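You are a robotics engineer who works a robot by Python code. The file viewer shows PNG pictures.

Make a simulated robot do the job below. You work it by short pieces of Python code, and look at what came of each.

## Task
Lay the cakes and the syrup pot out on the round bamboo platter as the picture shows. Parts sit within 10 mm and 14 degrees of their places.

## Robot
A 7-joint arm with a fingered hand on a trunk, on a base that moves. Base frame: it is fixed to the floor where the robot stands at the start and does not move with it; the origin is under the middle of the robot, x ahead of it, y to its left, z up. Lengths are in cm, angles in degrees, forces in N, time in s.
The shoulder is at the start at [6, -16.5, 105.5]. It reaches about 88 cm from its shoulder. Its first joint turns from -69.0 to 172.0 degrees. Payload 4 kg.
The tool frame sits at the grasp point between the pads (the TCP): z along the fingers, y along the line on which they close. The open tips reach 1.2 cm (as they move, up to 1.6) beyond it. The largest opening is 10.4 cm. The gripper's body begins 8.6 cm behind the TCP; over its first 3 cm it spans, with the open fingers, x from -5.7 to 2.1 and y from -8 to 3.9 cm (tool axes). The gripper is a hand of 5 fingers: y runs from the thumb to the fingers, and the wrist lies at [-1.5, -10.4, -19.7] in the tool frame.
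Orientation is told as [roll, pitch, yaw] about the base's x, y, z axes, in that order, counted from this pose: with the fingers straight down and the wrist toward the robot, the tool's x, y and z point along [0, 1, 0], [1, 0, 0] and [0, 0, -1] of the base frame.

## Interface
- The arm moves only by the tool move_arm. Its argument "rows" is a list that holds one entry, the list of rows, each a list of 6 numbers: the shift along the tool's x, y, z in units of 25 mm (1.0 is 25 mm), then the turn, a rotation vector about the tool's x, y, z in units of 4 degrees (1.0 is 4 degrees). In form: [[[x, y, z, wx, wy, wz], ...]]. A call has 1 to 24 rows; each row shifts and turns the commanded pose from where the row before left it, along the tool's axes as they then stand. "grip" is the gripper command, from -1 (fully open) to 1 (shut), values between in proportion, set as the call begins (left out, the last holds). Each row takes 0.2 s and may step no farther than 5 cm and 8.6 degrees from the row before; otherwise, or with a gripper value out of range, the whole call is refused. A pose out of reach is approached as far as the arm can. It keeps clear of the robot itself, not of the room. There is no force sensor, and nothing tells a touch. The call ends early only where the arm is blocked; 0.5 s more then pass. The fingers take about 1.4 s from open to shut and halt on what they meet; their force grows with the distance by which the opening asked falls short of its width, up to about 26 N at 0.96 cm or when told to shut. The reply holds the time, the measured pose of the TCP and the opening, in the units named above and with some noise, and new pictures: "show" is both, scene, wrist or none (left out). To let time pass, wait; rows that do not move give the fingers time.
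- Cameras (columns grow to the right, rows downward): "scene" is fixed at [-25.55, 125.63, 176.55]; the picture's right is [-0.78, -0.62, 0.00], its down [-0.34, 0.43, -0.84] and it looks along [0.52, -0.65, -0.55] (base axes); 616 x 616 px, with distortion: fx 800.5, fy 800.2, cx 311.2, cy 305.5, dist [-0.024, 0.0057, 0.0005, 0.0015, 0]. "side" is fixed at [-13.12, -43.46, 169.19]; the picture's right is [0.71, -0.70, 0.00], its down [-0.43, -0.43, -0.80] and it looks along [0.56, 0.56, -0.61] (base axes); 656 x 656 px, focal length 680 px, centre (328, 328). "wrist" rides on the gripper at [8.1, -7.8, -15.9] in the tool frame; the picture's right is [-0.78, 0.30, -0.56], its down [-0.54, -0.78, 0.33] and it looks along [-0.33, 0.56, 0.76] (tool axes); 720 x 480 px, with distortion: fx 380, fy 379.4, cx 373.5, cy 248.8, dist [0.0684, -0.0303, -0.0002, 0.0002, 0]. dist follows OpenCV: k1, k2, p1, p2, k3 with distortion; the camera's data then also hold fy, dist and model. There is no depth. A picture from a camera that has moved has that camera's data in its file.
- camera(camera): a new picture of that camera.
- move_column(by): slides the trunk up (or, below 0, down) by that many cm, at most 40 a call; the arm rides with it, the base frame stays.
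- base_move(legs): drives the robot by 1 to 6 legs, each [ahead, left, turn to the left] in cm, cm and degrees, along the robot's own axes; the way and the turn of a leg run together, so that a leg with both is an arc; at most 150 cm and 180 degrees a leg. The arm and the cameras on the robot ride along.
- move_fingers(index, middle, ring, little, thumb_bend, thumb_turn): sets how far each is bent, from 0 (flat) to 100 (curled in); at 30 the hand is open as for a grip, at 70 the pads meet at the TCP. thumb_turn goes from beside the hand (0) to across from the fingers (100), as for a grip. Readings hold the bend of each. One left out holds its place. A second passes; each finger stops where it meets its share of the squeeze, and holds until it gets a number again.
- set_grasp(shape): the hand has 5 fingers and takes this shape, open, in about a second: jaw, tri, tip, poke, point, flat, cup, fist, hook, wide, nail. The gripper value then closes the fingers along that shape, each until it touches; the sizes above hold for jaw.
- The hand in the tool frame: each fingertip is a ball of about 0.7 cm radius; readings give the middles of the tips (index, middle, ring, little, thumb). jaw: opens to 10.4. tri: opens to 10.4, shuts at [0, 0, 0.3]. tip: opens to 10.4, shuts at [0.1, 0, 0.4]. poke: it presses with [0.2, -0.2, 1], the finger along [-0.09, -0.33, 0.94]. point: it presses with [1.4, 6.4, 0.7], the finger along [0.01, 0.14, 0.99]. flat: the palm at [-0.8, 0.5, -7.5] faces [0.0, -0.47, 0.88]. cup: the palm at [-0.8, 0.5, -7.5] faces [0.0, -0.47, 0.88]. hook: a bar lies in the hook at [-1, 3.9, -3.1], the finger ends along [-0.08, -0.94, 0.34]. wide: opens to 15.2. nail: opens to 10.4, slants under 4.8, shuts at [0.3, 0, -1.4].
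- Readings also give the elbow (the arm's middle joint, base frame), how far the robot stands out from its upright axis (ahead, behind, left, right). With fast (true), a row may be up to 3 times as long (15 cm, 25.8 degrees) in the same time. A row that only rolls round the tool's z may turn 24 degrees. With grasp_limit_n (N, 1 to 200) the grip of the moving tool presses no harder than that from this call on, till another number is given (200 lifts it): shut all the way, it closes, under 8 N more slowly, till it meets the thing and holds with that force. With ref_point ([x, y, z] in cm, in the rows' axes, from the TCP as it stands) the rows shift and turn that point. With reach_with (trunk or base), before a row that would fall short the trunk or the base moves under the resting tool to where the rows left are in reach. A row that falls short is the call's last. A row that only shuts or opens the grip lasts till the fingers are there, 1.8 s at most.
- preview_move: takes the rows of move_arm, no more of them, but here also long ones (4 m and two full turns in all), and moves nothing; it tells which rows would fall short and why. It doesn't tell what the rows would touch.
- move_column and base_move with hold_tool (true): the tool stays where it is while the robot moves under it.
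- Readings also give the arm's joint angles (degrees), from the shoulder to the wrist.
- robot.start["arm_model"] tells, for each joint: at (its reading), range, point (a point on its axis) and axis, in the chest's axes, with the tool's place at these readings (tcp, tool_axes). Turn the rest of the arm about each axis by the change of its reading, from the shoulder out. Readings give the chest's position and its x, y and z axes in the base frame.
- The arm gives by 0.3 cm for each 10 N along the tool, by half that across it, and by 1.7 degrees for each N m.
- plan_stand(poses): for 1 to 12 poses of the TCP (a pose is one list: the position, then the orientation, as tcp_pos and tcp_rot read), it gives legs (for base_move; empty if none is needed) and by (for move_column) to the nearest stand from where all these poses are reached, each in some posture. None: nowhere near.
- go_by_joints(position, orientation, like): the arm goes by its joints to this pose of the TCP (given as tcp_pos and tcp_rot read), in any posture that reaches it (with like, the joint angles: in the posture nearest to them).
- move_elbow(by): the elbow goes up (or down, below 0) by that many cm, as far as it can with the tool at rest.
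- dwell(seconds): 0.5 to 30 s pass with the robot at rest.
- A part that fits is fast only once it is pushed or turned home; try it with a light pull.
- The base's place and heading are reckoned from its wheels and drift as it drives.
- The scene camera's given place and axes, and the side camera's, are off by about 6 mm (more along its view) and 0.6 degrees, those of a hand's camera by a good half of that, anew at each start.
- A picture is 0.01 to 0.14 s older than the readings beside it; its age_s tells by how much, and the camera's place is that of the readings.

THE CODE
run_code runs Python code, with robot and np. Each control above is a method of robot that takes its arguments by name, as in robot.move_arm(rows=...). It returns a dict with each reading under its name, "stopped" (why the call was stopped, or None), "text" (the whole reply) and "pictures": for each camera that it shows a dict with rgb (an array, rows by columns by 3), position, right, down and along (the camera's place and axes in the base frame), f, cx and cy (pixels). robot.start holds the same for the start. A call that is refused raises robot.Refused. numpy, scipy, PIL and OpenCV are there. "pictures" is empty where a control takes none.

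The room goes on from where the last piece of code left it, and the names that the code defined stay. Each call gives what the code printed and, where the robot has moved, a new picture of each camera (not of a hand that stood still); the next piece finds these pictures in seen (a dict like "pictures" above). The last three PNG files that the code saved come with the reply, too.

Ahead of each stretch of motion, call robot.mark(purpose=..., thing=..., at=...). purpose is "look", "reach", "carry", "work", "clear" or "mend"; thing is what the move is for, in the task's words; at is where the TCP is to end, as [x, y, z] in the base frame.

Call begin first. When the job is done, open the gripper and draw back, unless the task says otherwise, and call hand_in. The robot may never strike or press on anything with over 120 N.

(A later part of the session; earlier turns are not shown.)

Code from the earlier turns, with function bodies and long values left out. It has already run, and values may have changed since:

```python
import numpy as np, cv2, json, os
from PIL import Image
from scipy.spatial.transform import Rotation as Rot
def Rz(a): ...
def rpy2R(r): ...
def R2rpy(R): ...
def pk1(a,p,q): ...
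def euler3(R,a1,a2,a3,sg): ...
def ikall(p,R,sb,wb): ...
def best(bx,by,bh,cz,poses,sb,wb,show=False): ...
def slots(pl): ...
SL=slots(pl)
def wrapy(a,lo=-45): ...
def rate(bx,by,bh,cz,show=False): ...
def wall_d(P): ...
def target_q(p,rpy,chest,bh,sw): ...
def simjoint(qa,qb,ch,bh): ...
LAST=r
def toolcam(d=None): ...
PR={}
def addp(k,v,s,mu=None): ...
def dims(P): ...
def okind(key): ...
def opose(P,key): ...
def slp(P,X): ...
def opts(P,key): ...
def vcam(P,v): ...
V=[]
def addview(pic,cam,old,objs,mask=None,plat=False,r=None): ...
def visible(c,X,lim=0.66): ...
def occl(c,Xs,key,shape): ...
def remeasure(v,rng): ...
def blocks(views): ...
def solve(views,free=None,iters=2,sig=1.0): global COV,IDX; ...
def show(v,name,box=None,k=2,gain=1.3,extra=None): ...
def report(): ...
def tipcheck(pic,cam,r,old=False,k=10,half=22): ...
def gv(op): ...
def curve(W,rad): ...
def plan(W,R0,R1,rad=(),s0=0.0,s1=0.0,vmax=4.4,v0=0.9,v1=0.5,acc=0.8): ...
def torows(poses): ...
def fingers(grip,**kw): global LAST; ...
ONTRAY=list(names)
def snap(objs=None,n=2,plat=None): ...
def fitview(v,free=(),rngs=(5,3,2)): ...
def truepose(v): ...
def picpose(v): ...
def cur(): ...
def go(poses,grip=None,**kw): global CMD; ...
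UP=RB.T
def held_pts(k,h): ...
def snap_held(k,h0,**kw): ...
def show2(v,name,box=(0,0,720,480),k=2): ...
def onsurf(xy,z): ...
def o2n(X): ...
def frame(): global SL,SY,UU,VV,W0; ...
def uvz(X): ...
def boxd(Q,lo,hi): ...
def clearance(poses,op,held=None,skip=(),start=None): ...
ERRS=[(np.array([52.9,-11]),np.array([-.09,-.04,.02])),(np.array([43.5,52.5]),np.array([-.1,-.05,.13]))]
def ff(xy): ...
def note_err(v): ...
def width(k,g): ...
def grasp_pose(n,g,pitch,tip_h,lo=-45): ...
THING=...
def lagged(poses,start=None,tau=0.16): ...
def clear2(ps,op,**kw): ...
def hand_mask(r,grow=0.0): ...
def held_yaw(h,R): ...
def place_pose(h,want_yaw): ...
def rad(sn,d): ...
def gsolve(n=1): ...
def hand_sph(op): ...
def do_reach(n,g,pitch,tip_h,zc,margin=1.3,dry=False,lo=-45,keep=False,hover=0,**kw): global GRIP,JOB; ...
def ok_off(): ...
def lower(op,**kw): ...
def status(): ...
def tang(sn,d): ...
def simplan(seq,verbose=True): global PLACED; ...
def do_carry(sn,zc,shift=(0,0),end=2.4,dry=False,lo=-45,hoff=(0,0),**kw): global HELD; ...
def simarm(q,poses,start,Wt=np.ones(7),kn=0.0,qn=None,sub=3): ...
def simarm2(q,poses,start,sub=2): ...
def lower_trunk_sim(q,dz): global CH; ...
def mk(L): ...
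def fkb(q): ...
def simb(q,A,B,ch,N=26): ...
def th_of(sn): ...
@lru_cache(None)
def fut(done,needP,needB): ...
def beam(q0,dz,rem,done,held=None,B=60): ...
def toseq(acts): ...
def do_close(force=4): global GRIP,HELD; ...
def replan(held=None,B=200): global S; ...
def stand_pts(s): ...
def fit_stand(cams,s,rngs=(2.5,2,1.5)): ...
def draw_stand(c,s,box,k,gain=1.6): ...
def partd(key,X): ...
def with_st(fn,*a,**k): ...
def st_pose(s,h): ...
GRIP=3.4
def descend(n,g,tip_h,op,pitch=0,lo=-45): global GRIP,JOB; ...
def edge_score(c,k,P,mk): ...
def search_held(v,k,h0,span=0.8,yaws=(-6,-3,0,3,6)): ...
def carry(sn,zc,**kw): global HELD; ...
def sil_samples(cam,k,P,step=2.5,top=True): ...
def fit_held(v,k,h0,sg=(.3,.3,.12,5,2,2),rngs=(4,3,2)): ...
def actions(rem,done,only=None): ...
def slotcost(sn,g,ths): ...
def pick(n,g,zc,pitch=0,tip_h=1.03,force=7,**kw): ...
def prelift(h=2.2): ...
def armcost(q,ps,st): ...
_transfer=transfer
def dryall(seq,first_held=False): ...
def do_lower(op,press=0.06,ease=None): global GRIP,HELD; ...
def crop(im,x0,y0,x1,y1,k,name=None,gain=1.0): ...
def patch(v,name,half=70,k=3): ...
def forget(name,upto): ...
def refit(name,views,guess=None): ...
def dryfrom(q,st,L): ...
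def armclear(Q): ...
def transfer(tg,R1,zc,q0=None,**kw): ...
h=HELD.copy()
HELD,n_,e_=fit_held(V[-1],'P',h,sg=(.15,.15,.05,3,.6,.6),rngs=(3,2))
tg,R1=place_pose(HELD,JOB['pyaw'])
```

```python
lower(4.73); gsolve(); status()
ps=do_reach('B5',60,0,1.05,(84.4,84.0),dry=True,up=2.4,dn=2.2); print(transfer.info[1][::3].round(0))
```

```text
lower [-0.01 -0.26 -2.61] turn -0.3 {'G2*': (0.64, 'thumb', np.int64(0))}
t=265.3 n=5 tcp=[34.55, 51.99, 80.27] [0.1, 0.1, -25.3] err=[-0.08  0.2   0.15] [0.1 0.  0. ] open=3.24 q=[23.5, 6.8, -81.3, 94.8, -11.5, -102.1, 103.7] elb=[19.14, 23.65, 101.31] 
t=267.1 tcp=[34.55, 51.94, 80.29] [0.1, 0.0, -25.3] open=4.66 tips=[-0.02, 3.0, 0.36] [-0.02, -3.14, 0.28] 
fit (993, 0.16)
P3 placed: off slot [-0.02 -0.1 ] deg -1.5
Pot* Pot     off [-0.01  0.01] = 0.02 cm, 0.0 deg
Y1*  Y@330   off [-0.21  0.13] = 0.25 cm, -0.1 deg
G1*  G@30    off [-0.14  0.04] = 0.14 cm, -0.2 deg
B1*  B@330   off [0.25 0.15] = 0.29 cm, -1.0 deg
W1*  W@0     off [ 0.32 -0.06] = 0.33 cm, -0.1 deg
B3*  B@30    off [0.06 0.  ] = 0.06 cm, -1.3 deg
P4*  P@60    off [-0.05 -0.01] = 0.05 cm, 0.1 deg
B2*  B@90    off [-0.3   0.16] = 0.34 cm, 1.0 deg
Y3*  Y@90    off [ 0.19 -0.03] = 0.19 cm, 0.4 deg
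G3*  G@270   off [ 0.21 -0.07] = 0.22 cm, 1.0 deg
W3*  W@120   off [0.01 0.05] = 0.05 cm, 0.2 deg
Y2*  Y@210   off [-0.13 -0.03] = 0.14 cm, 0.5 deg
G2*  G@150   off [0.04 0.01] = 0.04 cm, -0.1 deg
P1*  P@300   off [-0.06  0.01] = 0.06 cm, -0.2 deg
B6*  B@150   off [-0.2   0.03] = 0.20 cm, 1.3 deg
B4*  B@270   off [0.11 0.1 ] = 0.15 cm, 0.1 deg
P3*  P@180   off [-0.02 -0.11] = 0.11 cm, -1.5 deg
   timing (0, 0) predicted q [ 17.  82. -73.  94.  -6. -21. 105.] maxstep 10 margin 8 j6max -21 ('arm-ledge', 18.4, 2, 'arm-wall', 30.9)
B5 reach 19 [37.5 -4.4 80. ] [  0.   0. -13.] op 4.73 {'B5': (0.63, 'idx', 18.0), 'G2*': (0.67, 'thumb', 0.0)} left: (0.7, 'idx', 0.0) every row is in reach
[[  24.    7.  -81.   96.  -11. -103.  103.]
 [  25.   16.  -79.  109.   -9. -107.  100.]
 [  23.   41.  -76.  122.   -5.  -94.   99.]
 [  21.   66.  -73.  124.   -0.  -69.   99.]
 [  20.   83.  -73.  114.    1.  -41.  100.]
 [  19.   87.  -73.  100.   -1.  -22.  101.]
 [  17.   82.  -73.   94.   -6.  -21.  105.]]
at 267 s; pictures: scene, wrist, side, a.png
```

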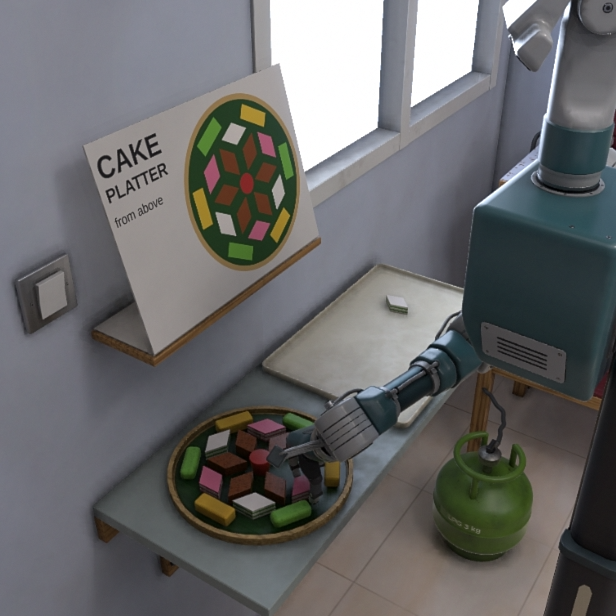

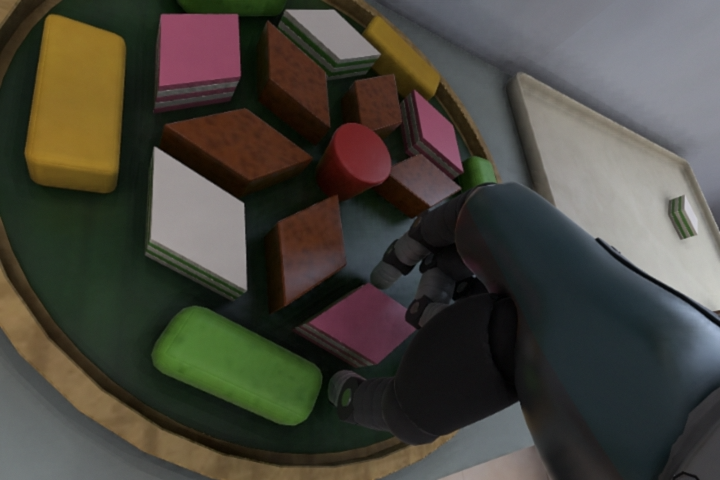

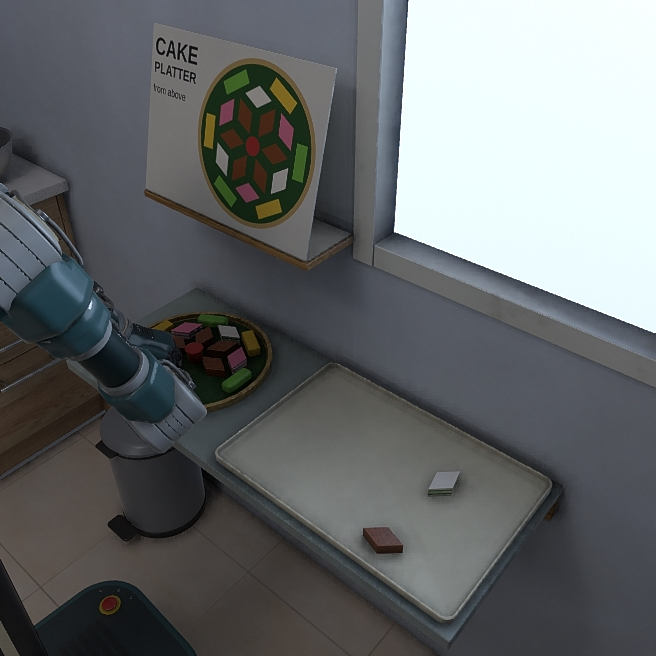

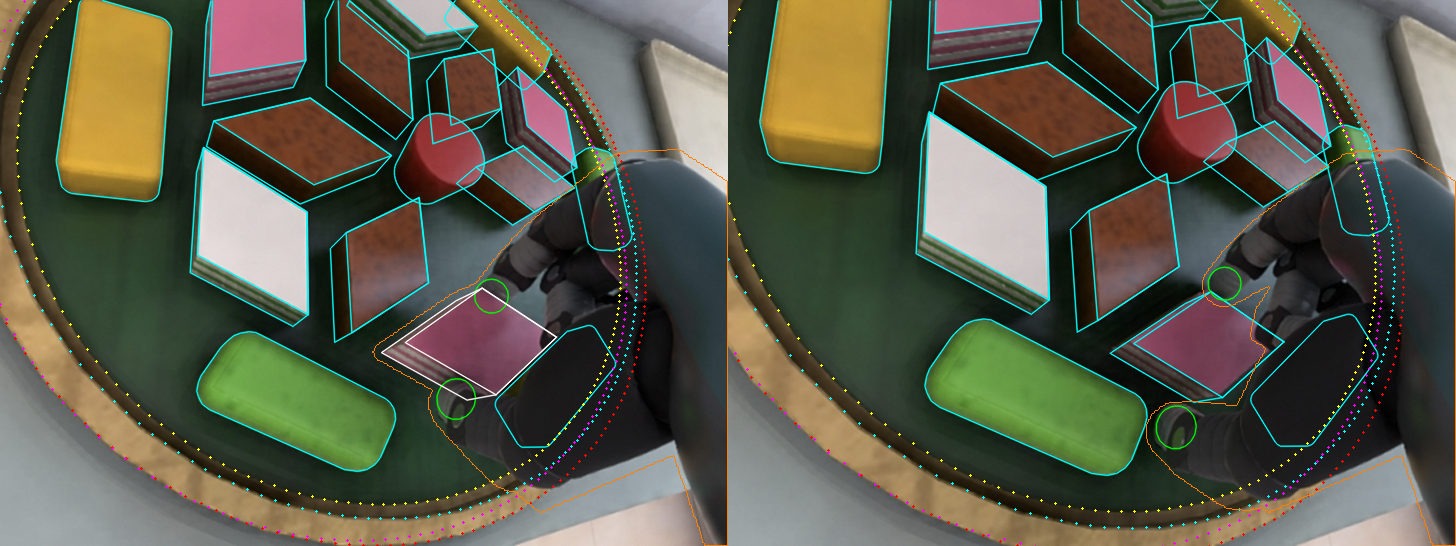

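```python
def do_close(force=4):
    global HELD,GRIP
    n,k=JOB['n'],JOB['k']; tp,tR=truepose(V[-1]); q=opose(PR,n)
    Ro=tR.T@Rz(q[3]); yaw=np.degrees(np.arctan2(*((UP.T@Ro)[[1,0],0]))); tl=np.degrees(Rot.from_matrix(Ro@(UP@Rz(yaw)).T).as_rotvec())
    h0=np.r_[tR.T@(onsurf(q[:2],q[2])-tp),yaw,tl[:2]]
    fingers(1.0,grasp_limit_n=force); GRIP=None; ft=LAST['fingertips']; h0[1]=(ft[0][1]+ft[4][1])/2+0.06
    ONTRAY.remove(n); print('exp ',h0.round(2)); v,HELD=snap_held(k,h0,sg=(.15,.25,.05,4,.6,.6),rngs=(5,4,3,2)); JOB['h0']=HELD.copy(); JOB['w']=LAST['opening']
    assert LAST['opening']>width(k,JOB['g'])-1.1
    return v
pick('B5',60,(84.4,84.0),up=2.4,dn=2.2,force=6,tip_h=1.07)
for via in (None,[42,22,84.8],[45,24,84.8]):
    ps=do_carry('B@210',(84.0,85.0),shift=tang('B@210',0.2),end=3.3,hoff=rad('B@210',0.25),dry=True,acc=0.8,vmax=4.8,via=via)
```

```text
timing (0, 0) predicted q [ 17.  82. -73.  94.  -6. -21. 105.] maxstep 10 margin 8 j6max -21 ('arm-ledge', 18.4, 2, 'arm-wall', 30.9)
B5 reach 19 [37.5 -4.4 80. ] [  0.   0. -13.] op 4.73 {'B5': (0.63, 'idx', 18.0), 'G2*': (0.67, 'thumb', 0.0)} left: (0.7, 'idx', 0.0) every row is in reach
t=271.3 n=19 tcp=[37.37, -4.32, 80.12] [-0.2, 0.2, -12.9] err=[-0.07  0.03  0.06] [-0.1  0.2  0.4] open=4.67 q=[15.7, 82.5, -70.9, 95.2, -4.6, -21.3, 103.5] elb=[9.09, -8.32, 125.84] 
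fit (105, 0.18)
part off pinch (tool) [-0.11  0.16  0.17] err [-0.04  0.08  0.07]
t=272.9 tcp=[37.37, -4.35, 80.13] [-0.2, 0.2, -12.9] open=2.93 tips=[-0.02, 2.17, 0.36] [-0.01, -2.22, 0.36] 
exp  [ -0.11   0.03   1.62 119.7   -0.19   0.06]
held [ -0.06   0.18   1.63 118.39  -0.18   0.08] 36 0.18
   timing (0, 0) predicted q [  65.   28. -108.   94.   85.  -31.  -35.] maxstep 11 margin 30 j6max -21 ('arm-ledge', 3.5, 19, 'arm-wall', 15.3)
B@210 carry 21 [39.  49.  80.4] [ 0.  0. 96.] {'Pot*': (0.57, 'held', 20.0)} every row is in reach 
  descent {'Pot*': (0.65, 'held', np.int64(0))}
   timing (0, 0) predicted q [  63.   29. -106.   94.   84.  -32.  -35.] maxstep 12 margin 34 j6max -21 ('arm-ledge', 3.5, 19, 'arm-wall', 15.3)
B@210 carry 21 [39.  49.  80.4] [ 0.  0. 96.] {'Pot*': (0.57, 'held', 20.0)} every row is in reach 
  descent {'Pot*': (0.65, 'held', np.int64(0))}
   timing (0, 0) predicted q [  63.   29. -105.   94.   84.  -32.  -35.] maxstep 12 margin 36 j6max -21 ('arm-ledge', 3.3, 18, 'arm-wall', 15.3)
B@210 carry 21 [39.  49.  80.4] [ 0.  0. 96.] {'Pot*': (0.57, 'held', 20.0)} every row is in reach 
  descent {'Pot*': (0.65, 'held', np.int64(0))}
at 273 s; pictures: scene, wrist, side, b.png
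```

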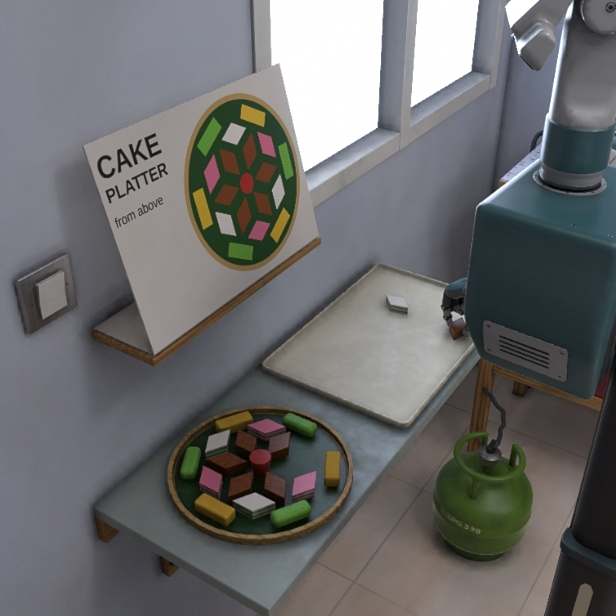

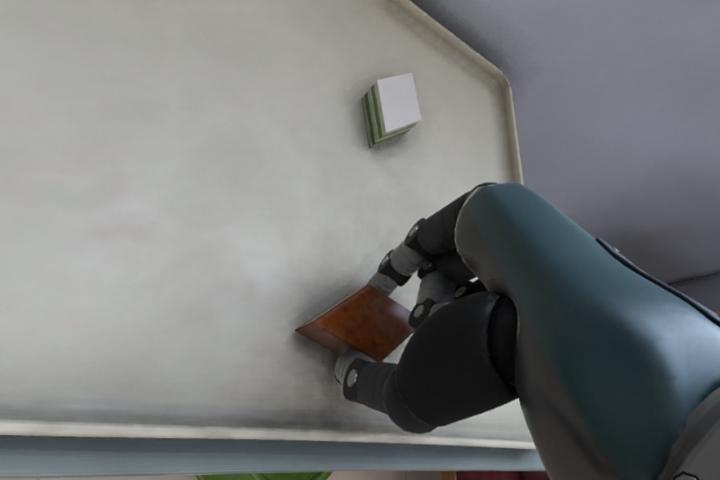

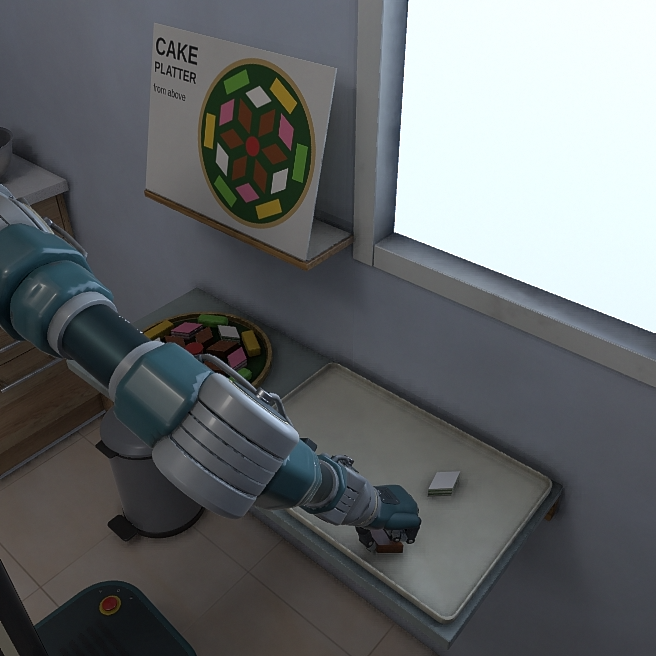

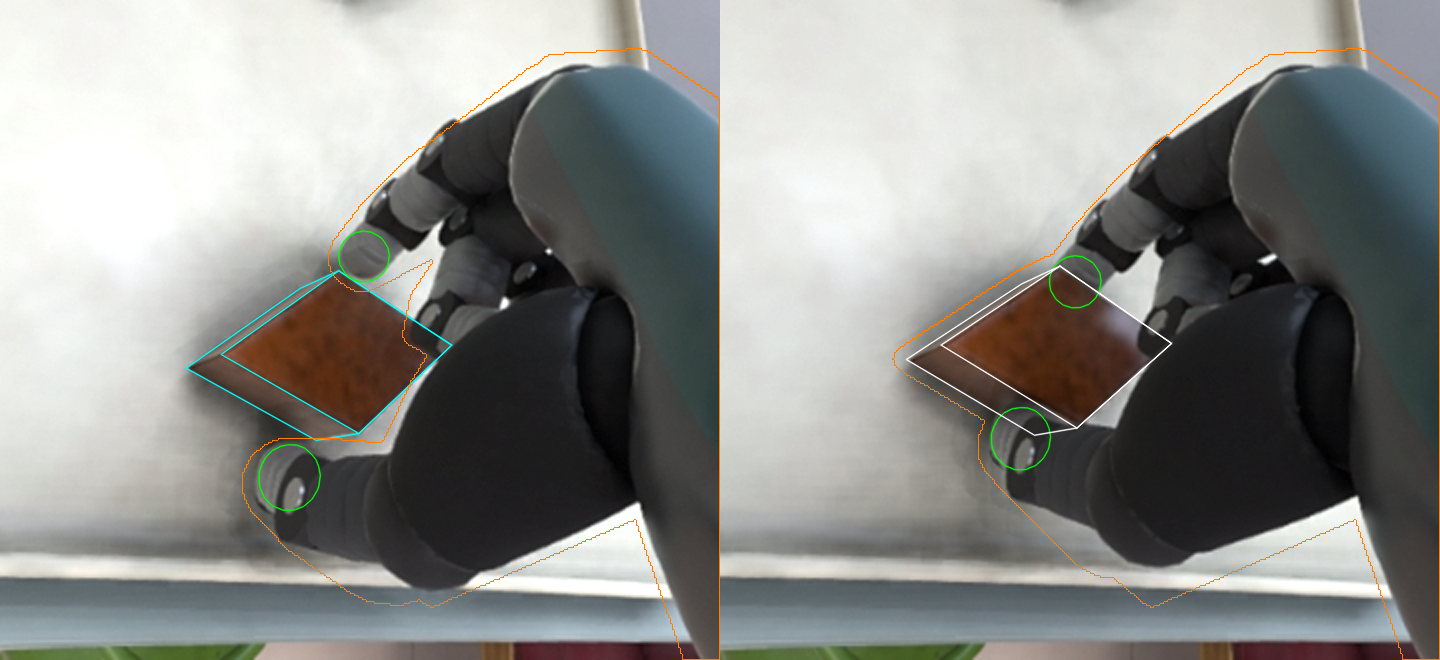

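```python
for v in V:
    if v.get('held') is not None:
        k_,h=v['held']; ft=v['r']['fingertips']; print(v['id'],v['r']['clock'],k_,np.round(h,2),'open',v['r']['opening'],'tip height',round(h[2]-(ft[0][2]+ft[4][2])/2,2))
print(onsurf(np.array([37.4,-4.4]),78.57),truepose(V[-2])[0])
```

```text
7 20.9 Pot [ 0.05 -0.33  2.35  0.21  0.29 -0.94] open 2.92 tip height 2.01
8 22.2 Pot [ 0.04 -0.23  2.28  0.31  1.   -0.37] open 2.95 tip height 1.91
11 28.8 Y [-0.14 -0.49  1.69 90.58  4.13 -0.17] open 1.69 tip height 1.3
12 31.6 Y [-0.09 -0.51  1.68 90.59  4.68  0.7 ] open 1.75 tip height 1.32
16 39.5 G [-0.05 -0.17  1.67 90.24  5.05 -0.42] open 2.3 tip height 1.35
17 42.6 G [-0.03 -0.18  1.67 90.91  5.   -0.24] open 2.18 tip height 1.39
21 52.6 B [ -0.17  -0.07   1.33 119.18   0.06   0.02] open 3.18 tip height 0.98
22 56.0 B [ -0.05   0.01   1.4  119.3    0.95   0.26] open 3.15 tip height 1.07
25 64.6 W [ -0.04  -0.02   1.54 118.89  -1.97   0.23] open 2.97 tip height 1.2
26 69.1 W [  0.01  -0.12   1.5  120.23  -2.99  -2.11] open 3.0 tip height 1.16
29 77.0 B [ 0.18 -0.21  1.67 61.49  2.75  4.63] open 3.0 tip height 1.33
30 80.5 B [ 0.32 -0.18  1.77 60.81  1.12  0.29] open 2.93 tip height 1.42
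34 91.4 P [  0.03   0.02   1.72 120.41   0.31  -0.04] open 2.94 tip height 1.33
41 115.3 P [ -0.38   0.06   1.35 122.78   0.24  -0.14] open 2.9 tip height 1.01
42 116.4 P [ -0.4    0.04   1.34 121.42   0.61  -0.16] open 2.92 tip height 1.0
43 121.1 P [ -0.4    0.03   1.34 122.04   0.64  -0.15] open 2.91 tip height 1.0
46 131.1 B [ -0.1   -0.08   1.32 118.44  -0.28   0.03] open 2.8 tip height 0.96
47 136.2 B [ -0.05  -0.02   1.31 119.11  -0.62  -0.  ] open 2.65 tip height 0.95
50 144.9 Y [-0.07 -0.08  1.47  0.14  0.39  0.16] open 5.95 tip height 1.14
51 148.5 Y [ 0.03 -0.14  1.4  -0.6   1.94  2.17] open 5.95 tip height 1.07
55 159.5 G [ -0.11  -0.23   1.45 181.02  -0.19   0.03] open 5.82 tip height 1.09
56 162.9 G [ -0.09  -0.12   1.47 179.69  -0.16  -0.08] open 5.03 tip height 1.11
60 171.9 W [  0.11  -0.07   1.4  119.34   0.14  -0.04] open 2.9 tip height 1.07
61 177.8 W [  0.11  -0.11   1.36 120.12  -0.13  -0.01] open 2.88 tip height 1.04
65 188.6 Y [ 0.16 -0.04  1.55 -0.11  0.5   0.27] open 6.27 tip height 1.18
66 192.9 Y [ 0.21 -0.08  1.49 -0.29  1.24  1.87] open 6.27 tip height 1.12
70 203.5 G [-0.04 -0.13  1.58 -0.45  0.01 -0.12] open 6.29 tip height 1.24
71 207.5 G [ 0.06 -0.01  1.55 -0.34  0.16  0.61] open 5.35 tip height 1.25
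75 216.8 P [ 0.02 -0.11  1.31 59.79  0.07 -0.23] open 3.03 tip height 0.98
76 221.9 P [ 0.04 -0.13  1.26 59.71  0.29 -0.44] open 2.99 tip height 0.92
79 230.7 B [ -0.02  -0.13   1.45 118.56  -0.18  -0.07] open 2.83 tip height 1.16
80 235.4 B [ -0.09  -0.06   1.47 119.    -0.01  -0.29] open 2.72 tip height 1.18
84 245.3 B [-0.25 -0.16  1.39 59.99  0.24 -0.18] open 2.83 tip height 1.03
85 249.5 B [-0.25 -0.12  1.45 60.43  0.8   0.27] open 2.7 tip height 1.11
89 259.2 P [ -0.04   0.14   1.43 119.66   0.36  -0.42] open 3.35 tip height 1.13
90 263.8 P [ -0.01   0.12   1.41 119.75   0.07  -0.22] open 3.38 tip height 1.11
93 272.9 B [ -0.06   0.18   1.63 118.39  -0.18   0.08] open 2.93 tip height 1.27
[37.4        -4.4        78.54772509] [37.34667247 -4.2413919  80.15510238]
at 273 s; pictures: none, as the robot has not moved
```

```python
def do_carry(sn,zc,shift=(0,0),end=2.4,dry=False,lo=-45,hoff=(0,0),force=None,**kw):
    global HELD
    q=SL[sn].copy(); q[:2]+=shift; JOB.update(slot=sn,goal=q,shift=np.array(shift,float)); JOB['pyaw']=wrapy(q[3]+JOB['g'],lo); k=JOB['k']
    tg,R1=place_pose(HELD,JOB['pyaw']); ho=np.r_[hoff,0]; ps=transfer(tg+ho-ff(tg),R1,zc,end=end,**kw)
    w=width(k,JOB['g'])-0.25; cl=clear2(ps,w,held=(k,HELD)); pv=robot.preview_move(rows=[torows(ps)])['text'].split('\n')[0]
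    print(sn,'carry',len(ps),tg.round(1),R2rpy(R1).round(0),cl,pv,'\n  descent',clearance([(tg,R1)],w,held=(k,HELD),start=(tg+ho+[0,0,end],R1)))
    if dry: return ps
    assert pv.startswith('every') and min([c[0] for c in cl.values()]+[1])>0.15
    robot.mark(purpose='carry',thing=THING[k],at=[float(x) for x in tg.round(1)])
    go(ps,**({'grasp_limit_n':force} if force else {})); v,HELD=snap_held(k,HELD,sg=(.15,.15,.1,3,2,2)); print('fit',fitview(v)); note_err(v); print('err',ERRS[-1][1].round(2),'slip',(HELD-JOB['h0']).round(2)); return v
carry('B@210',(84.0,85.0),shift=tang('B@210',0.1),end=3.3,hoff=rad('B@210',0.25),vmax=4.5,via=[41,22,84.5],force=7,acc=0.7,v0=0.8)
```

```text
timing (0, 0) predicted q [  64.   28. -107.   94.   85.  -31.  -34.] maxstep 11 margin 33 j6max -21 ('arm-ledge', 3.5, 20, 'arm-wall', 15.3)
B@210 carry 22 [38.9 49.1 80.4] [ 0.  0. 96.] {'Pot*': (0.56, 'held', 21.0)} every row is in reach 
  descent {'Pot*': (0.64, 'held', np.int64(0))}
t=277.7 n=22 tcp=[38.84, 48.84, 83.81] [0.4, -0.1, 96.4] err=[-0.02 -0.11  0.15] [0.1 0.4 0.1] open=3.01 q=[68.1, 27.1, -112.4, 94.7, 87.5, -27.2, -33.9] elb=[34.87, 12.28, 119.36] 
held [ -0.07   0.17   1.64 117.59  -0.84   0.62] 66 0.12
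fit (436, 0.16)
err [ 0.03 -0.12  0.05] slip [-0.01 -0.01  0.01 -0.8  -0.66  0.53]
at 278 s; pictures: scene, wrist, side, a.png
```

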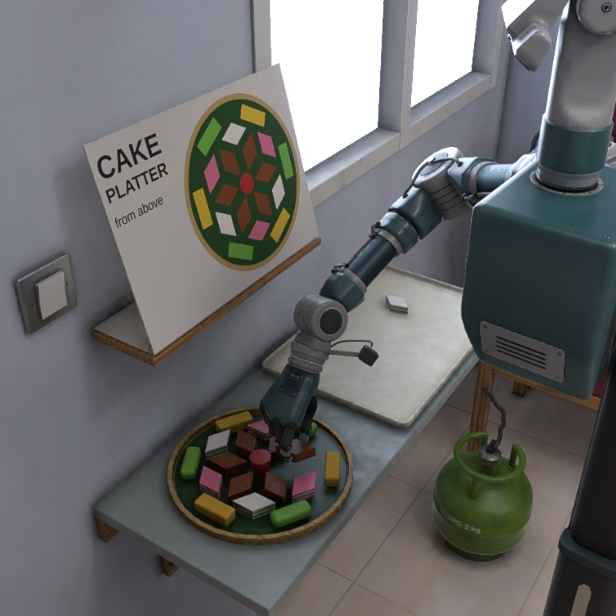

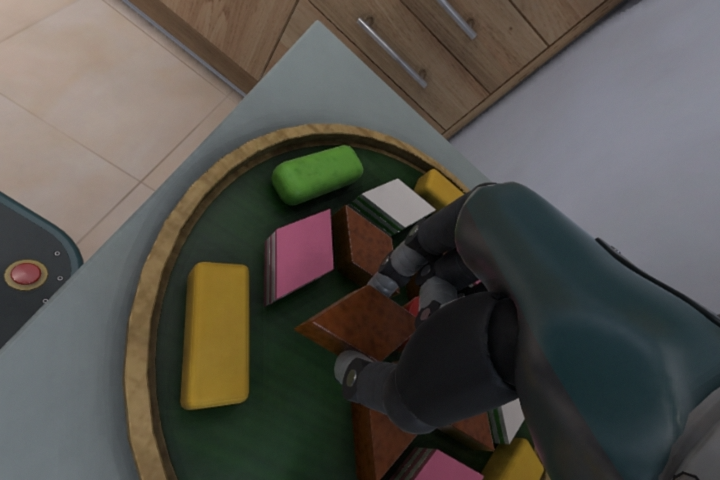

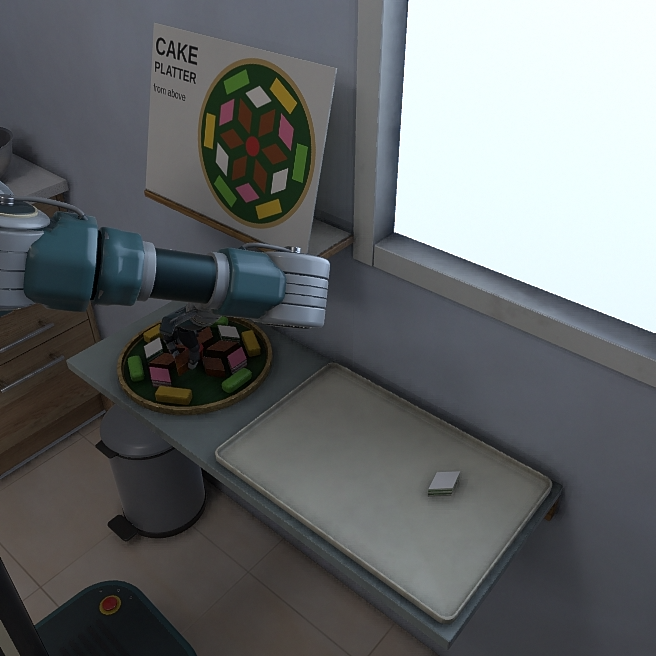

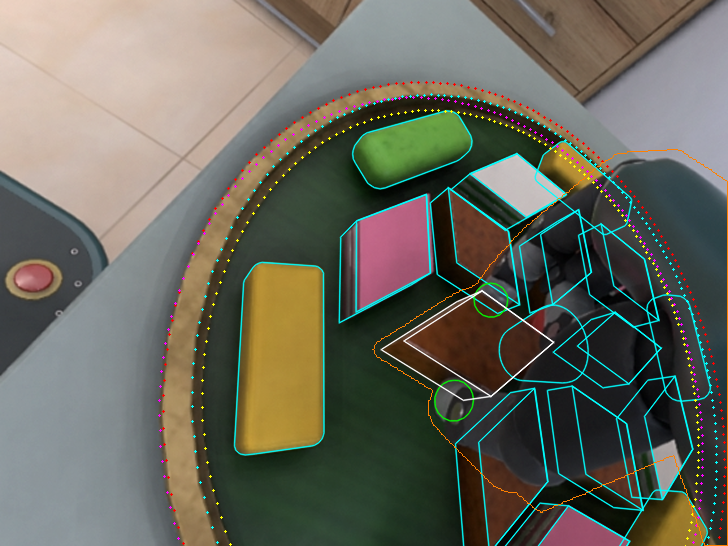

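```python
tg,R1=place_pose(HELD,JOB['pyaw']); cs={op_:clearance([(tg,R1)],op_,start=(tg+[0,0,0.1],R1)) for op_ in (3.75,4.0,4.2,4.4,4.7)}; print(cs)
good=[o for o,c in cs.items() if min([x[0] for x in c.values()]+[1])>0.45]; op_=max(good+[3.9]); print(op_)
lower(op_,press=0.08); gsolve(); status()
Image.fromarray(show2(V[-1],None,(220,150,500,440),3)).save('c.png')
```

```text
{3.75: {'B6*': (0.7, 'idx', np.int64(0))}, 4.0: {'B6*': (0.6, 'idx', np.int64(0))}, 4.2: {'B6*': (0.52, 'idx', np.int64(0))}, 4.4: {'B6*': (0.45, 'idx', np.int64(0))}, 4.7: {'B6*': (0.34, 'idx', np.int64(0))}}
4.2
lower [ 0.03  0.23 -3.42] turn 0.7 {'B6*': (0.57, 'idx', np.int64(0))}
t=279.2 n=5 tcp=[38.75, 49.08, 80.33] [0.1, -0.2, 96.8] err=[-0.14 -0.1   0.09] [ 0.2  0.1 -0.1] open=3.03 q=[64.5, 25.0, -113.0, 89.3, 90.2, -25.1, -39.6] elb=[34.24, 12.83, 118.03] 
t=280.8 tcp=[38.78, 49.08, 80.31] [0.1, -0.2, 96.8] open=4.16 tips=[-0.01, 2.83, 0.4] [-0.13, -2.87, 0.28] 
fit (417, 0.18)
B5 placed: off slot [-0.12 -0.25] deg 2.6
Pot* Pot     off [-0.01  0.02] = 0.02 cm, 0.0 deg
Y1*  Y@330   off [-0.21  0.13] = 0.25 cm, -0.1 deg
G1*  G@30    off [-0.14  0.04] = 0.14 cm, -0.2 deg
B1*  B@330   off [0.24 0.15] = 0.29 cm, -0.8 deg
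W1*  W@0     off [ 0.32 -0.06] = 0.32 cm, -0.1 deg
B3*  B@30    off [0.06 0.  ] = 0.06 cm, -1.3 deg
P4*  P@60    off [-0.05 -0.01] = 0.05 cm, 0.1 deg
B2*  B@90    off [-0.3   0.16] = 0.34 cm, 1.1 deg
Y3*  Y@90    off [ 0.19 -0.03] = 0.20 cm, 0.4 deg
G3*  G@270   off [ 0.21 -0.07] = 0.22 cm, 1.0 deg
W3*  W@120   off [0.01 0.06] = 0.06 cm, 0.2 deg
Y2*  Y@210   off [-0.13 -0.04] = 0.14 cm, 0.4 deg
G2*  G@150   off [0.04 0.01] = 0.04 cm, -0.1 deg
P1*  P@300   off [-0.06  0.01] = 0.06 cm, -0.2 deg
B6*  B@150   off [-0.2   0.04] = 0.20 cm, 1.3 deg
B4*  B@270   off [0.11 0.12] = 0.16 cm, 0.2 deg
P3*  P@180   off [-0.02 -0.1 ] = 0.10 cm, -1.4 deg
B5*  B@210   off [-0.12 -0.25] = 0.28 cm, 2.7 deg
at 281 s; pictures: scene, wrist, side, a.png, c.png
```

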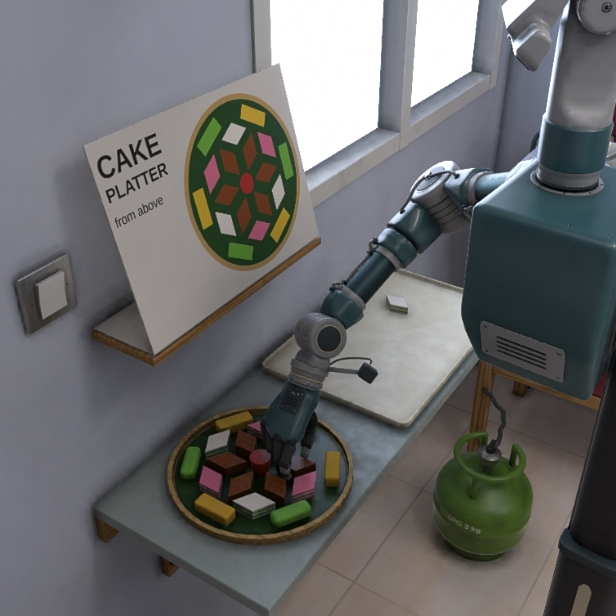

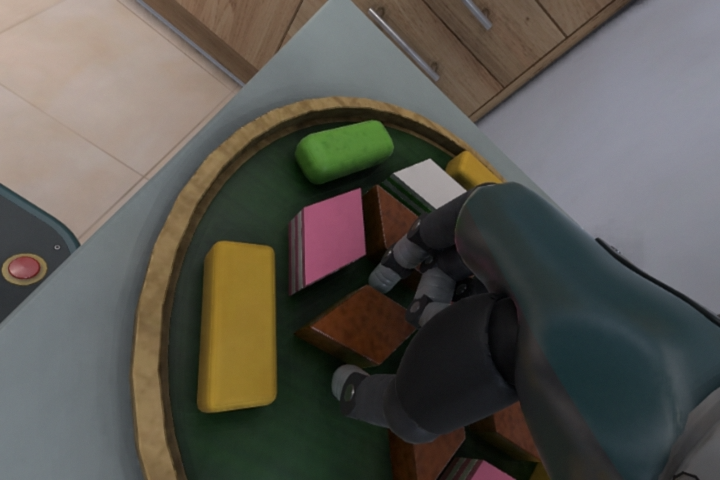

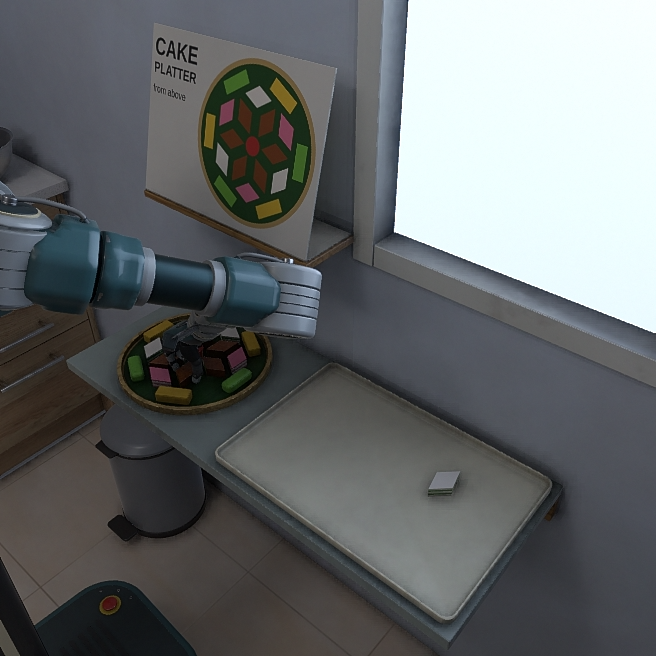

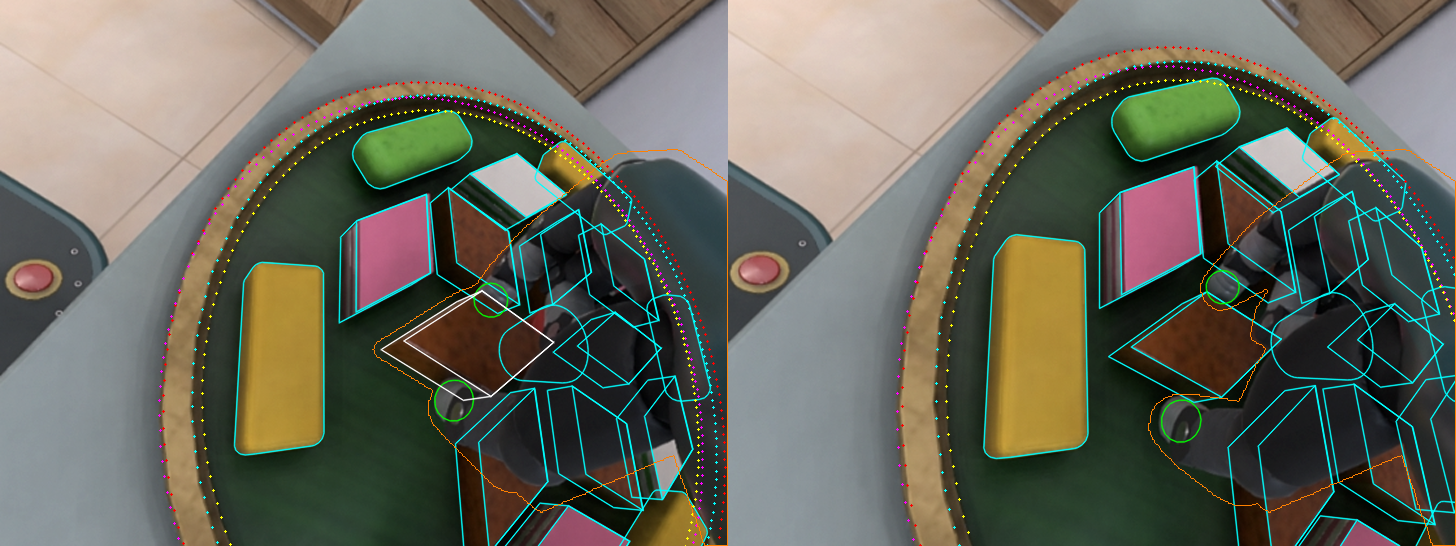

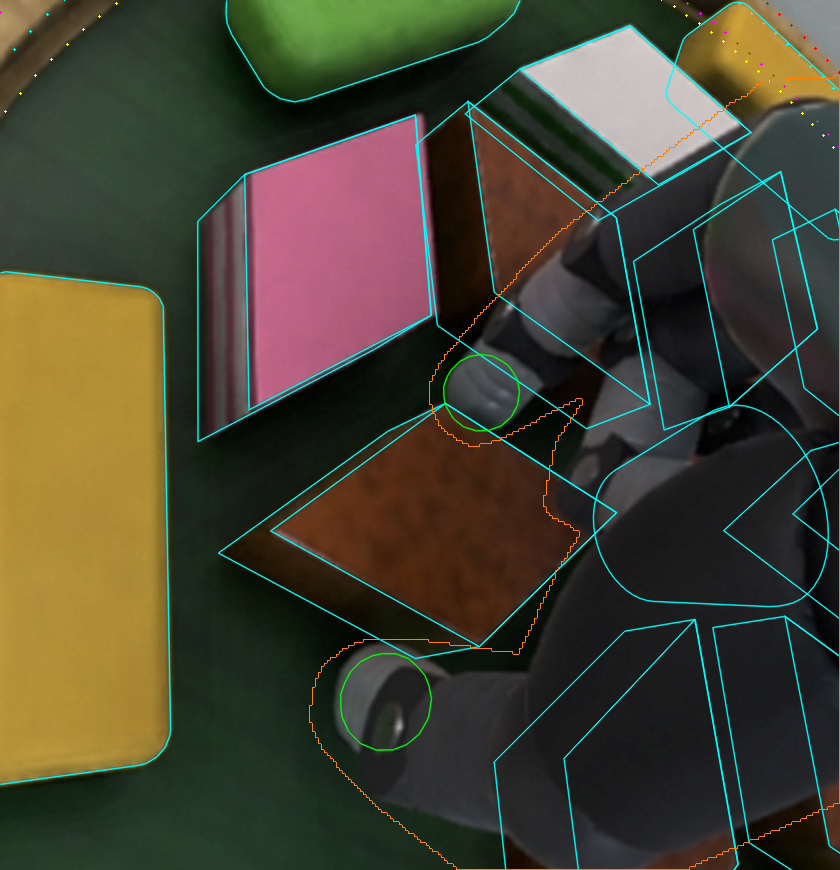

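```python
sn='W@240'; res=[]
for lat in (-0.4,-0.25,0,0.25,0.4):
  for dr in (0.2,0.35):
    for dt in (0,-0.15,-0.3):
        q=SL[sn].copy(); sh=rad(sn,dr)+tang(sn,dt); q[:2]+=sh; R=rpy2R([0,0,wrapy(q[3]+60,-45)]); h=np.array([lat,-0.08,0.38]); tg=onsurf(q[:2],q[2]+1.12)-R@h
        a=clearance([(tg,R)],3.1,start=(tg+[0,0,2],R)); b=clearance([(tg,R)],3.8,start=(tg+[0,0,2],R))
        print(lat,dr,dt,'|sh|',np.linalg.norm(sh).round(2),{k:x[0] for k,x in a.items()},{k:x[0] for k,x in b.items()})
```

```text
-0.4 0.2 0 |sh| 0.2 {'Y2*': 0.51, 'B4*': 0.24} {'Y2*': 0.42, 'B4*': 0.01}
-0.4 0.2 -0.15 |sh| 0.25 {'Y2*': 0.4, 'B4*': 0.29} {'Y2*': 0.27, 'B4*': 0.05}
-0.4 0.2 -0.3 |sh| 0.36 {'Y2*': 0.29, 'B4*': 0.35} {'Y2*': 0.12, 'B4*': 0.1}
-0.4 0.35 0 |sh| 0.35 {'Y2*': 0.53, 'B4*': 0.34} {'Y2*': 0.44, 'B4*': 0.09}
-0.4 0.35 -0.15 |sh| 0.38 {'Y2*': 0.42, 'B4*': 0.4} {'Y2*': 0.29, 'B4*': 0.13}
-0.4 0.35 -0.3 |sh| 0.46 {'Y2*': 0.29, 'B4*': 0.46} {'Y2*': 0.15, 'B4*': 0.18}
-0.25 0.2 0 |sh| 0.2 {'Y2*': 0.62, 'B4*': 0.24} {'Y2*': 0.55, 'B4*': 0.01}
-0.25 0.2 -0.15 |sh| 0.25 {'Y2*': 0.5, 'B4*': 0.29} {'Y2*': 0.41, 'B4*': 0.05}
-0.25 0.2 -0.3 |sh| 0.36 {'Y2*': 0.39, 'B4*': 0.35} {'Y2*': 0.26, 'B4*': 0.1}
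-0.25 0.35 0 |sh| 0.35 {'Y2*': 0.64, 'B4*': 0.34} {'Y2*': 0.58, 'B4*': 0.09}
-0.25 0.35 -0.15 |sh| 0.38 {'Y2*': 0.53, 'B4*': 0.4} {'Y2*': 0.44, 'B4*': 0.13}
-0.25 0.35 -0.3 |sh| 0.46 {'Y2*': 0.42, 'B4*': 0.46} {'Y2*': 0.29, 'B4*': 0.18}
0 0.2 0 |sh| 0.2 {'Y2*': 0.81, 'B4*': 0.24} {'Y2*': 0.75, 'B4*': 0.01}
0 0.2 -0.15 |sh| 0.25 {'Y2*': 0.69, 'B4*': 0.29} {'Y2*': 0.64, 'B4*': 0.05}
0 0.2 -0.3 |sh| 0.36 {'Y2*': 0.58, 'B4*': 0.35} {'Y2*': 0.5, 'B4*': 0.1}
0 0.35 0 |sh| 0.35 {'Y2*': 0.84, 'B4*': 0.34} {'Y2*': 0.81, 'B4*': 0.09}
0 0.35 -0.15 |sh| 0.38 {'Y2*': 0.73, 'B4*': 0.4} {'Y2*': 0.68, 'B4*': 0.13}
0 0.35 -0.3 |sh| 0.46 {'Y2*': 0.61, 'B4*': 0.46} {'Y2*': 0.53, 'B4*': 0.19}
0.25 0.2 0 |sh| 0.2 {'B4*': 0.24} {'B4*': 0.01}
0.25 0.2 -0.15 |sh| 0.25 {'Y2*': 0.89, 'B4*': 0.29} {'Y2*': 0.85, 'B4*': 0.05}
0.25 0.2 -0.3 |sh| 0.36 {'Y2*': 0.77, 'B4*': 0.35} {'Y2*': 0.74, 'B4*': 0.1}
0.25 0.35 0 |sh| 0.35 {'B4*': 0.34} {'B4*': 0.09}
0.25 0.35 -0.15 |sh| 0.38 {'B4*': 0.4} {'B4*': 0.13}
0.25 0.35 -0.3 |sh| 0.46 {'Y2*': 0.81, 'B4*': 0.46} {'Y2*': 0.78, 'B4*': 0.19}
0.4 0.2 0 |sh| 0.2 {'B4*': 0.24} {'B4*': 0.01}
0.4 0.2 -0.15 |sh| 0.25 {'B4*': 0.29} {'B4*': 0.05}
0.4 0.2 -0.3 |sh| 0.36 {'Y2*': 0.89, 'B4*': 0.35} {'Y2*': 0.86, 'B4*': 0.1}
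0.4 0.35 0 |sh| 0.35 {'B4*': 0.34} {'B4*': 0.09}
0.4 0.35 -0.15 |sh| 0.38 {'B4*': 0.4} {'B4*': 0.14}
0.4 0.35 -0.3 |sh| 0.46 {'B4*': 0.46} {'B4*': 0.19}
at 281 s; pictures: none, as the robot has not moved
```

```python
q0=np.array(LAST['joint angles']); st=cur(); tgp,Rp=grasp_pose('W2',60,0,1.1); s_=SL['W@240']; tgs,Rs=np.r_[s_[:2],80.2],rpy2R([0,0,wrapy(s_[3]+60,-45)])
for via1 in (None,[41,25,84.6]):
  for a,b in((0,0),(.45,0),(0,.45)):
    L=55; kw=dict(via=via1,up=2.6,dn=2.2)
    if a: kw['s0']=3+a*L
    if b: kw['s1']=3+b*L
    ps=_transfer(tgp,Rp,(85,84),**kw); c,Q,dq,mg=armcost(q0,ps,st); print('reach',via1,a,b,len(ps),Q[-1].round(0),'j6',Q[:,5].max().round(0),'dq',round(dq),'mg',round(mg),armclear(Q))
ps=_transfer(tgp,Rp,(85,84),via=[41,25,84.6],up=2.6,dn=2.2); qp=armcost(q0,ps,st)[1][-1]
for via in (None,[54,20,84.5],[52,28,84.5],[56,15,84.5],[40,5,84.5],[36,12,84.5],[45,0,88],[47,20,92]):
  for a,b in((0,0),(.6,0),(0,.6)):
    L=50; kw=dict(via=via,acc=0.8,start=(tgp,Rp),end=2.6)
    if a: kw['s0']=3+a*L
    if b: kw['s1']=3+b*L
    ps=_transfer(tgs,Rs,(84.2,84.5),**kw); c,Q,dq,mg=armcost(qp,ps,(tgp,Rp)); print('carry',via,a,b,len(ps),Q[-1].round(0),'j6',Q[:,5].max().round(0),'dq',round(dq),'mg',round(mg),armclear(Q))
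```

```text
reach None 0 0 19 [  50.   52.  -84.   30.  147.  -53. -100.] j6 -26.0 dq 9 mg 17 ('arm-ledge', 2.7, 5, 'arm-wall', 13.9)
reach None 0.45 0 20 [  50.   52.  -85.   30.  148.  -53. -100.] j6 -26.0 dq 10 mg 16 ('arm-ledge', 1.2, 5, 'arm-wall', 10.9)
reach None 0 0.45 20 [  49.   52.  -82.   30.  146.  -54. -100.] j6 -14.0 dq 24 mg 18 ('arm-ledge', 3.3, 3, 'arm-wall', 13.9)
reach [41, 25, 84.6] 0 0 19 [  50.   52.  -86.   30.  149.  -53. -100.] j6 -25.0 dq 10 mg 15 ('arm-ledge', 3.4, 2, 'arm-wall', 13.9)
reach [41, 25, 84.6] 0.45 0 20 [  51.   52.  -87.   30.  150.  -53. -101.] j6 -26.0 dq 10 mg 14 ('arm-ledge', 3.0, 3, 'arm-wall', 13.9)
reach [41, 25, 84.6] 0 0.45 20 [  50.   52.  -86.   30.  149.  -53. -101.] j6 -11.0 dq 28 mg 15 ('arm-ledge', 3.5, 2, 'arm-wall', 13.9)
carry None 0 0 18 [  88.   11. -149.  110.    2.  -47.  125.] j6 43.0 dq 167 mg -81 ('arm-ledge', 6.9, 17, 'arm-wall', 13.9)
carry None 0.6 0 18 [ 45.  36. -93. 110.  11. -54.  61.] j6 -6.0 dq 29 mg 16 ('arm-ledge', 9.0, 10, 'arm-wall', 13.9)
carry None 0 0.6 18 [  94.   -4. -162.  110.  178.   47.  -31.] j6 47.0 dq 63 mg -35 ('arm-ledge', 5.0, 17, 'arm-wall', 13.9)
carry [54, 20, 84.5] 0 0 18 [  94.   -4. -163.  110.  177.   47.  -31.] j6 47.0 dq 37 mg -34 ('arm-ledge', 4.9, 10, 'arm-wall', 12.6)
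carry [54, 20, 84.5] 0.6 0 18 [  90.    7. -153.  110.  181.   47.  -48.] j6 47.0 dq 55 mg -17 ('arm-ledge', 4.0, 10, 'arm-wall', 12.0)
carry [54, 20, 84.5] 0 0.6 18 [  94.   -4. -163.  110.  177.   47.  -31.] j6 47.0 dq 29 mg -26 ('arm-ledge', 5.0, 17, 'arm-wall', 13.7)
carry [52, 28, 84.5] 0 0 18 [  94.   -4. -163.  110.  177.   47.  -31.] j6 47.0 dq 33 mg -33 ('arm-ledge', 3.8, 10, 'arm-wall', 13.7)
carry [52, 28, 84.5] 0.6 0 18 [  88.   10. -151.  110.  182.   47.  -52.] j6 47.0 dq 62 mg -18 ('arm-ledge', 3.1, 10, 'arm-wall', 12.9)
carry [52, 28, 84.5] 0 0.6 18 [  94.   -4. -163.  110.  177.   47.  -31.] j6 47.0 dq 30 mg -26 ('arm-ledge', 4.2, 10, 'arm-wall', 13.9)
carry [56, 15, 84.5] 0 0 18 [  94.   -4. -163.  110.  177.   47.  -31.] j6 47.0 dq 34 mg -28 ('arm-ledge', 5.0, 17, 'arm-wall', 11.5)
carry [56, 15, 84.5] 0.6 0 18 [  94.   -2. -161.  110.  178.   47.  -34.] j6 47.0 dq 42 mg -20 ('arm-ledge', 4.7, 10, 'arm-wall', 10.9)
carry [56, 15, 84.5] 0 0.6 18 [  94.   -4. -163.  110.  177.   47.  -31.] j6 47.0 dq 33 mg -25 ('arm-ledge', 5.0, 17, 'arm-wall', 12.4)
carry [40, 5, 84.5] 0 0 18 [ 36.  36. -83. 110.  12. -56.  53.] j6 -8.0 dq 62 mg 16 ('arm-ledge', 12.6, 15, 'arm-wall', 13.9)
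carry [40, 5, 84.5] 0.6 0 18 [ 40.  36. -87. 110.  12. -55.  57.] j6 -8.0 dq 40 mg 16 ('arm-ledge', 12.5, 14, 'arm-wall', 13.9)
carry [40, 5, 84.5] 0 0.6 18 [  59.   34. -110.  110.   10.  -52.   77.] j6 0.0 dq 107 mg 2 ('arm-ledge', 12.6, 15, 'arm-wall', 13.9)
carry [36, 12, 84.5] 0 0 18 [ 38.  36. -85. 110.  12. -55.  55.] j6 -6.0 dq 59 mg 16 ('arm-ledge', 12.7, 16, 'arm-wall', 13.9)
carry [36, 12, 84.5] 0.6 0 18 [ 38.  36. -85. 110.  12. -55.  55.] j6 -7.0 dq 54 mg 16 ('arm-ledge', 12.7, 16, 'arm-wall', 13.9)
carry [36, 12, 84.5] 0 0.6 18 [  84.   16. -144.  110.    4.  -48.  117.] j6 -1.0 dq 159 mg -12 ('arm-ledge', 8.3, 17, 'arm-wall', 13.9)
carry [45, 0, 88] 0 0 18 [ 43.  36. -90. 110.  12. -54.  59.] j6 -15.0 dq 42 mg 16 ('arm-ledge', 11.5, 11, 'arm-wall', 13.9)
carry [45, 0, 88] 0.6 0 18 [ 41.  36. -88. 110.  12. -55.  57.] j6 -15.0 dq 30 mg 16 ('arm-ledge', 10.9, 11, 'arm-wall', 13.9)
carry [45, 0, 88] 0 0.6 18 [ 45.  36. -93. 110.  11. -54.  61.] j6 -12.0 dq 47 mg 16 ('arm-ledge', 11.7, 11, 'arm-wall', 13.9)
carry [47, 20, 92] 0 0 18 [ 49.  36. -99. 110.  11. -53.  66.] j6 -19.0 dq 32 mg 16 ('arm-ledge', 8.6, 10, 'arm-wall', 13.9)
carry [47, 20, 92] 0.6 0 18 [ 47.  36. -96. 110.  11. -54.  64.] j6 -20.0 dq 24 mg 16 ('arm-ledge', 8.0, 10, 'arm-wall', 13.9)
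carry [47, 20, 92] 0 0.6 18 [  52.   36. -102.  110.   11.  -53.   69.] j6 -16.0 dq 38 mg 16 ('arm-ledge', 8.9, 10, 'arm-wall', 13.9)
at 281 s; pictures: none, as the robot has not moved
```

```python
def lean(ps,phi,th,i0,i1):
    out=[]; ax=np.array([np.cos(np.radians(phi)),np.sin(np.radians(phi)),0])
    for i,(p,R) in enumerate(ps):
        u=np.clip((i-i0)/(i1-i0),0,1); out.append((p,Rot.from_rotvec(ax*np.radians(th)*np.sin(np.pi*u)**2).as_matrix()@R))
    return out
res=[]
for via in (None,[46,18,87]):
  for a in (0,.6):
    kw=dict(via=via,acc=0.7,vmax=4.2,start=(tgp,Rp),end=2.6)
    if a: kw['s0']=3+a*50
    p0=_transfer(tgs,Rs,(84.4,84.6),**kw)
    for phi in range(0,360,30):
      for th in (10,15):
        ps=lean(p0,phi,th,2,len(p0)-4); c,Q,dq,mg=armcost(qp,ps,(tgp,Rp)); res.append((round(dq),via,a,phi,th,len(ps),Q[-1].round(0),Q[:,5].max().round(0),round(mg),armclear(Q)))
res.sort(key=lambda r:r[0])
for r_ in res[:12]: print(r_)
```

```text
(11, None, 0, 300, 15, 19, array([  64.,   32., -116.,  110.,  190.,   51.,  -97.]), np.float64(51.0), -27, ('arm-ledge', 11.6, 14, 'arm-wall', 13.9))
(14, [46, 18, 87], 0, 300, 15, 19, array([  67.,   30., -121.,  110.,  189.,   50.,  -92.]), np.float64(51.0), -26, ('arm-ledge', 11.7, 14, 'arm-wall', 13.9))
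(17, None, 0, 270, 15, 19, array([  74.,   26., -130.,  110.,  187.,   49.,  -82.]), np.float64(49.0), -24, ('arm-ledge', 11.0, 18, 'arm-wall', 13.9))
(18, None, 0, 330, 15, 19, array([  73.,   27., -128.,  110.,  188.,   49.,  -85.]), np.float64(50.0), -25, ('arm-ledge', 11.3, 14, 'arm-wall', 13.9))
(18, None, 0.6, 300, 15, 19, array([  70.,   29., -125.,  110.,  188.,   50.,  -88.]), np.float64(50.0), -25, ('arm-ledge', 11.3, 14, 'arm-wall', 13.9))
(18, [46, 18, 87], 0.6, 120, 10, 19, array([ 49.,  36., -98., 110.,  11., -53.,  66.]), np.float64(-25.0), 16, ('arm-ledge', 6.6, 11, 'arm-wall', 13.9))
(18, [46, 18, 87], 0.6, 300, 15, 19, array([  74.,   27., -129.,  110.,  188.,   49.,  -83.]), np.float64(49.0), -24, ('arm-ledge', 11.1, 18, 'arm-wall', 13.9))
(19, None, 0, 120, 15, 19, array([  54.,   35., -104.,  110.,   11.,  -53.,   72.]), np.float64(-26.0), 16, ('arm-ledge', 5.1, 10, 'arm-wall', 13.8))
(19, None, 0, 300, 10, 19, array([  81.,   20., -139.,  110.,  185.,   48.,  -70.]), np.float64(48.0), -22, ('arm-ledge', 9.3, 18, 'arm-wall', 13.9))
(19, None, 0.6, 270, 15, 19, array([  77.,   24., -133.,  110.,  187.,   49.,  -78.]), np.float64(49.0), -23, ('arm-ledge', 10.4, 18, 'arm-wall', 13.9))
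(19, [46, 18, 87], 0, 120, 15, 19, array([  54.,   35., -104.,  110.,   11.,  -53.,   71.]), np.float64(-29.0), 16, ('arm-ledge', 5.4, 10, 'arm-wall', 13.9))
(19, [46, 18, 87], 0.6, 120, 15, 19, array([  51.,   36., -101.,  110.,   11.,  -53.,   68.]), np.float64(-29.0), 16, ('arm-ledge', 5.0, 10, 'arm-wall', 13.8))
at 281 s; pictures: none, as the robot has not moved
```

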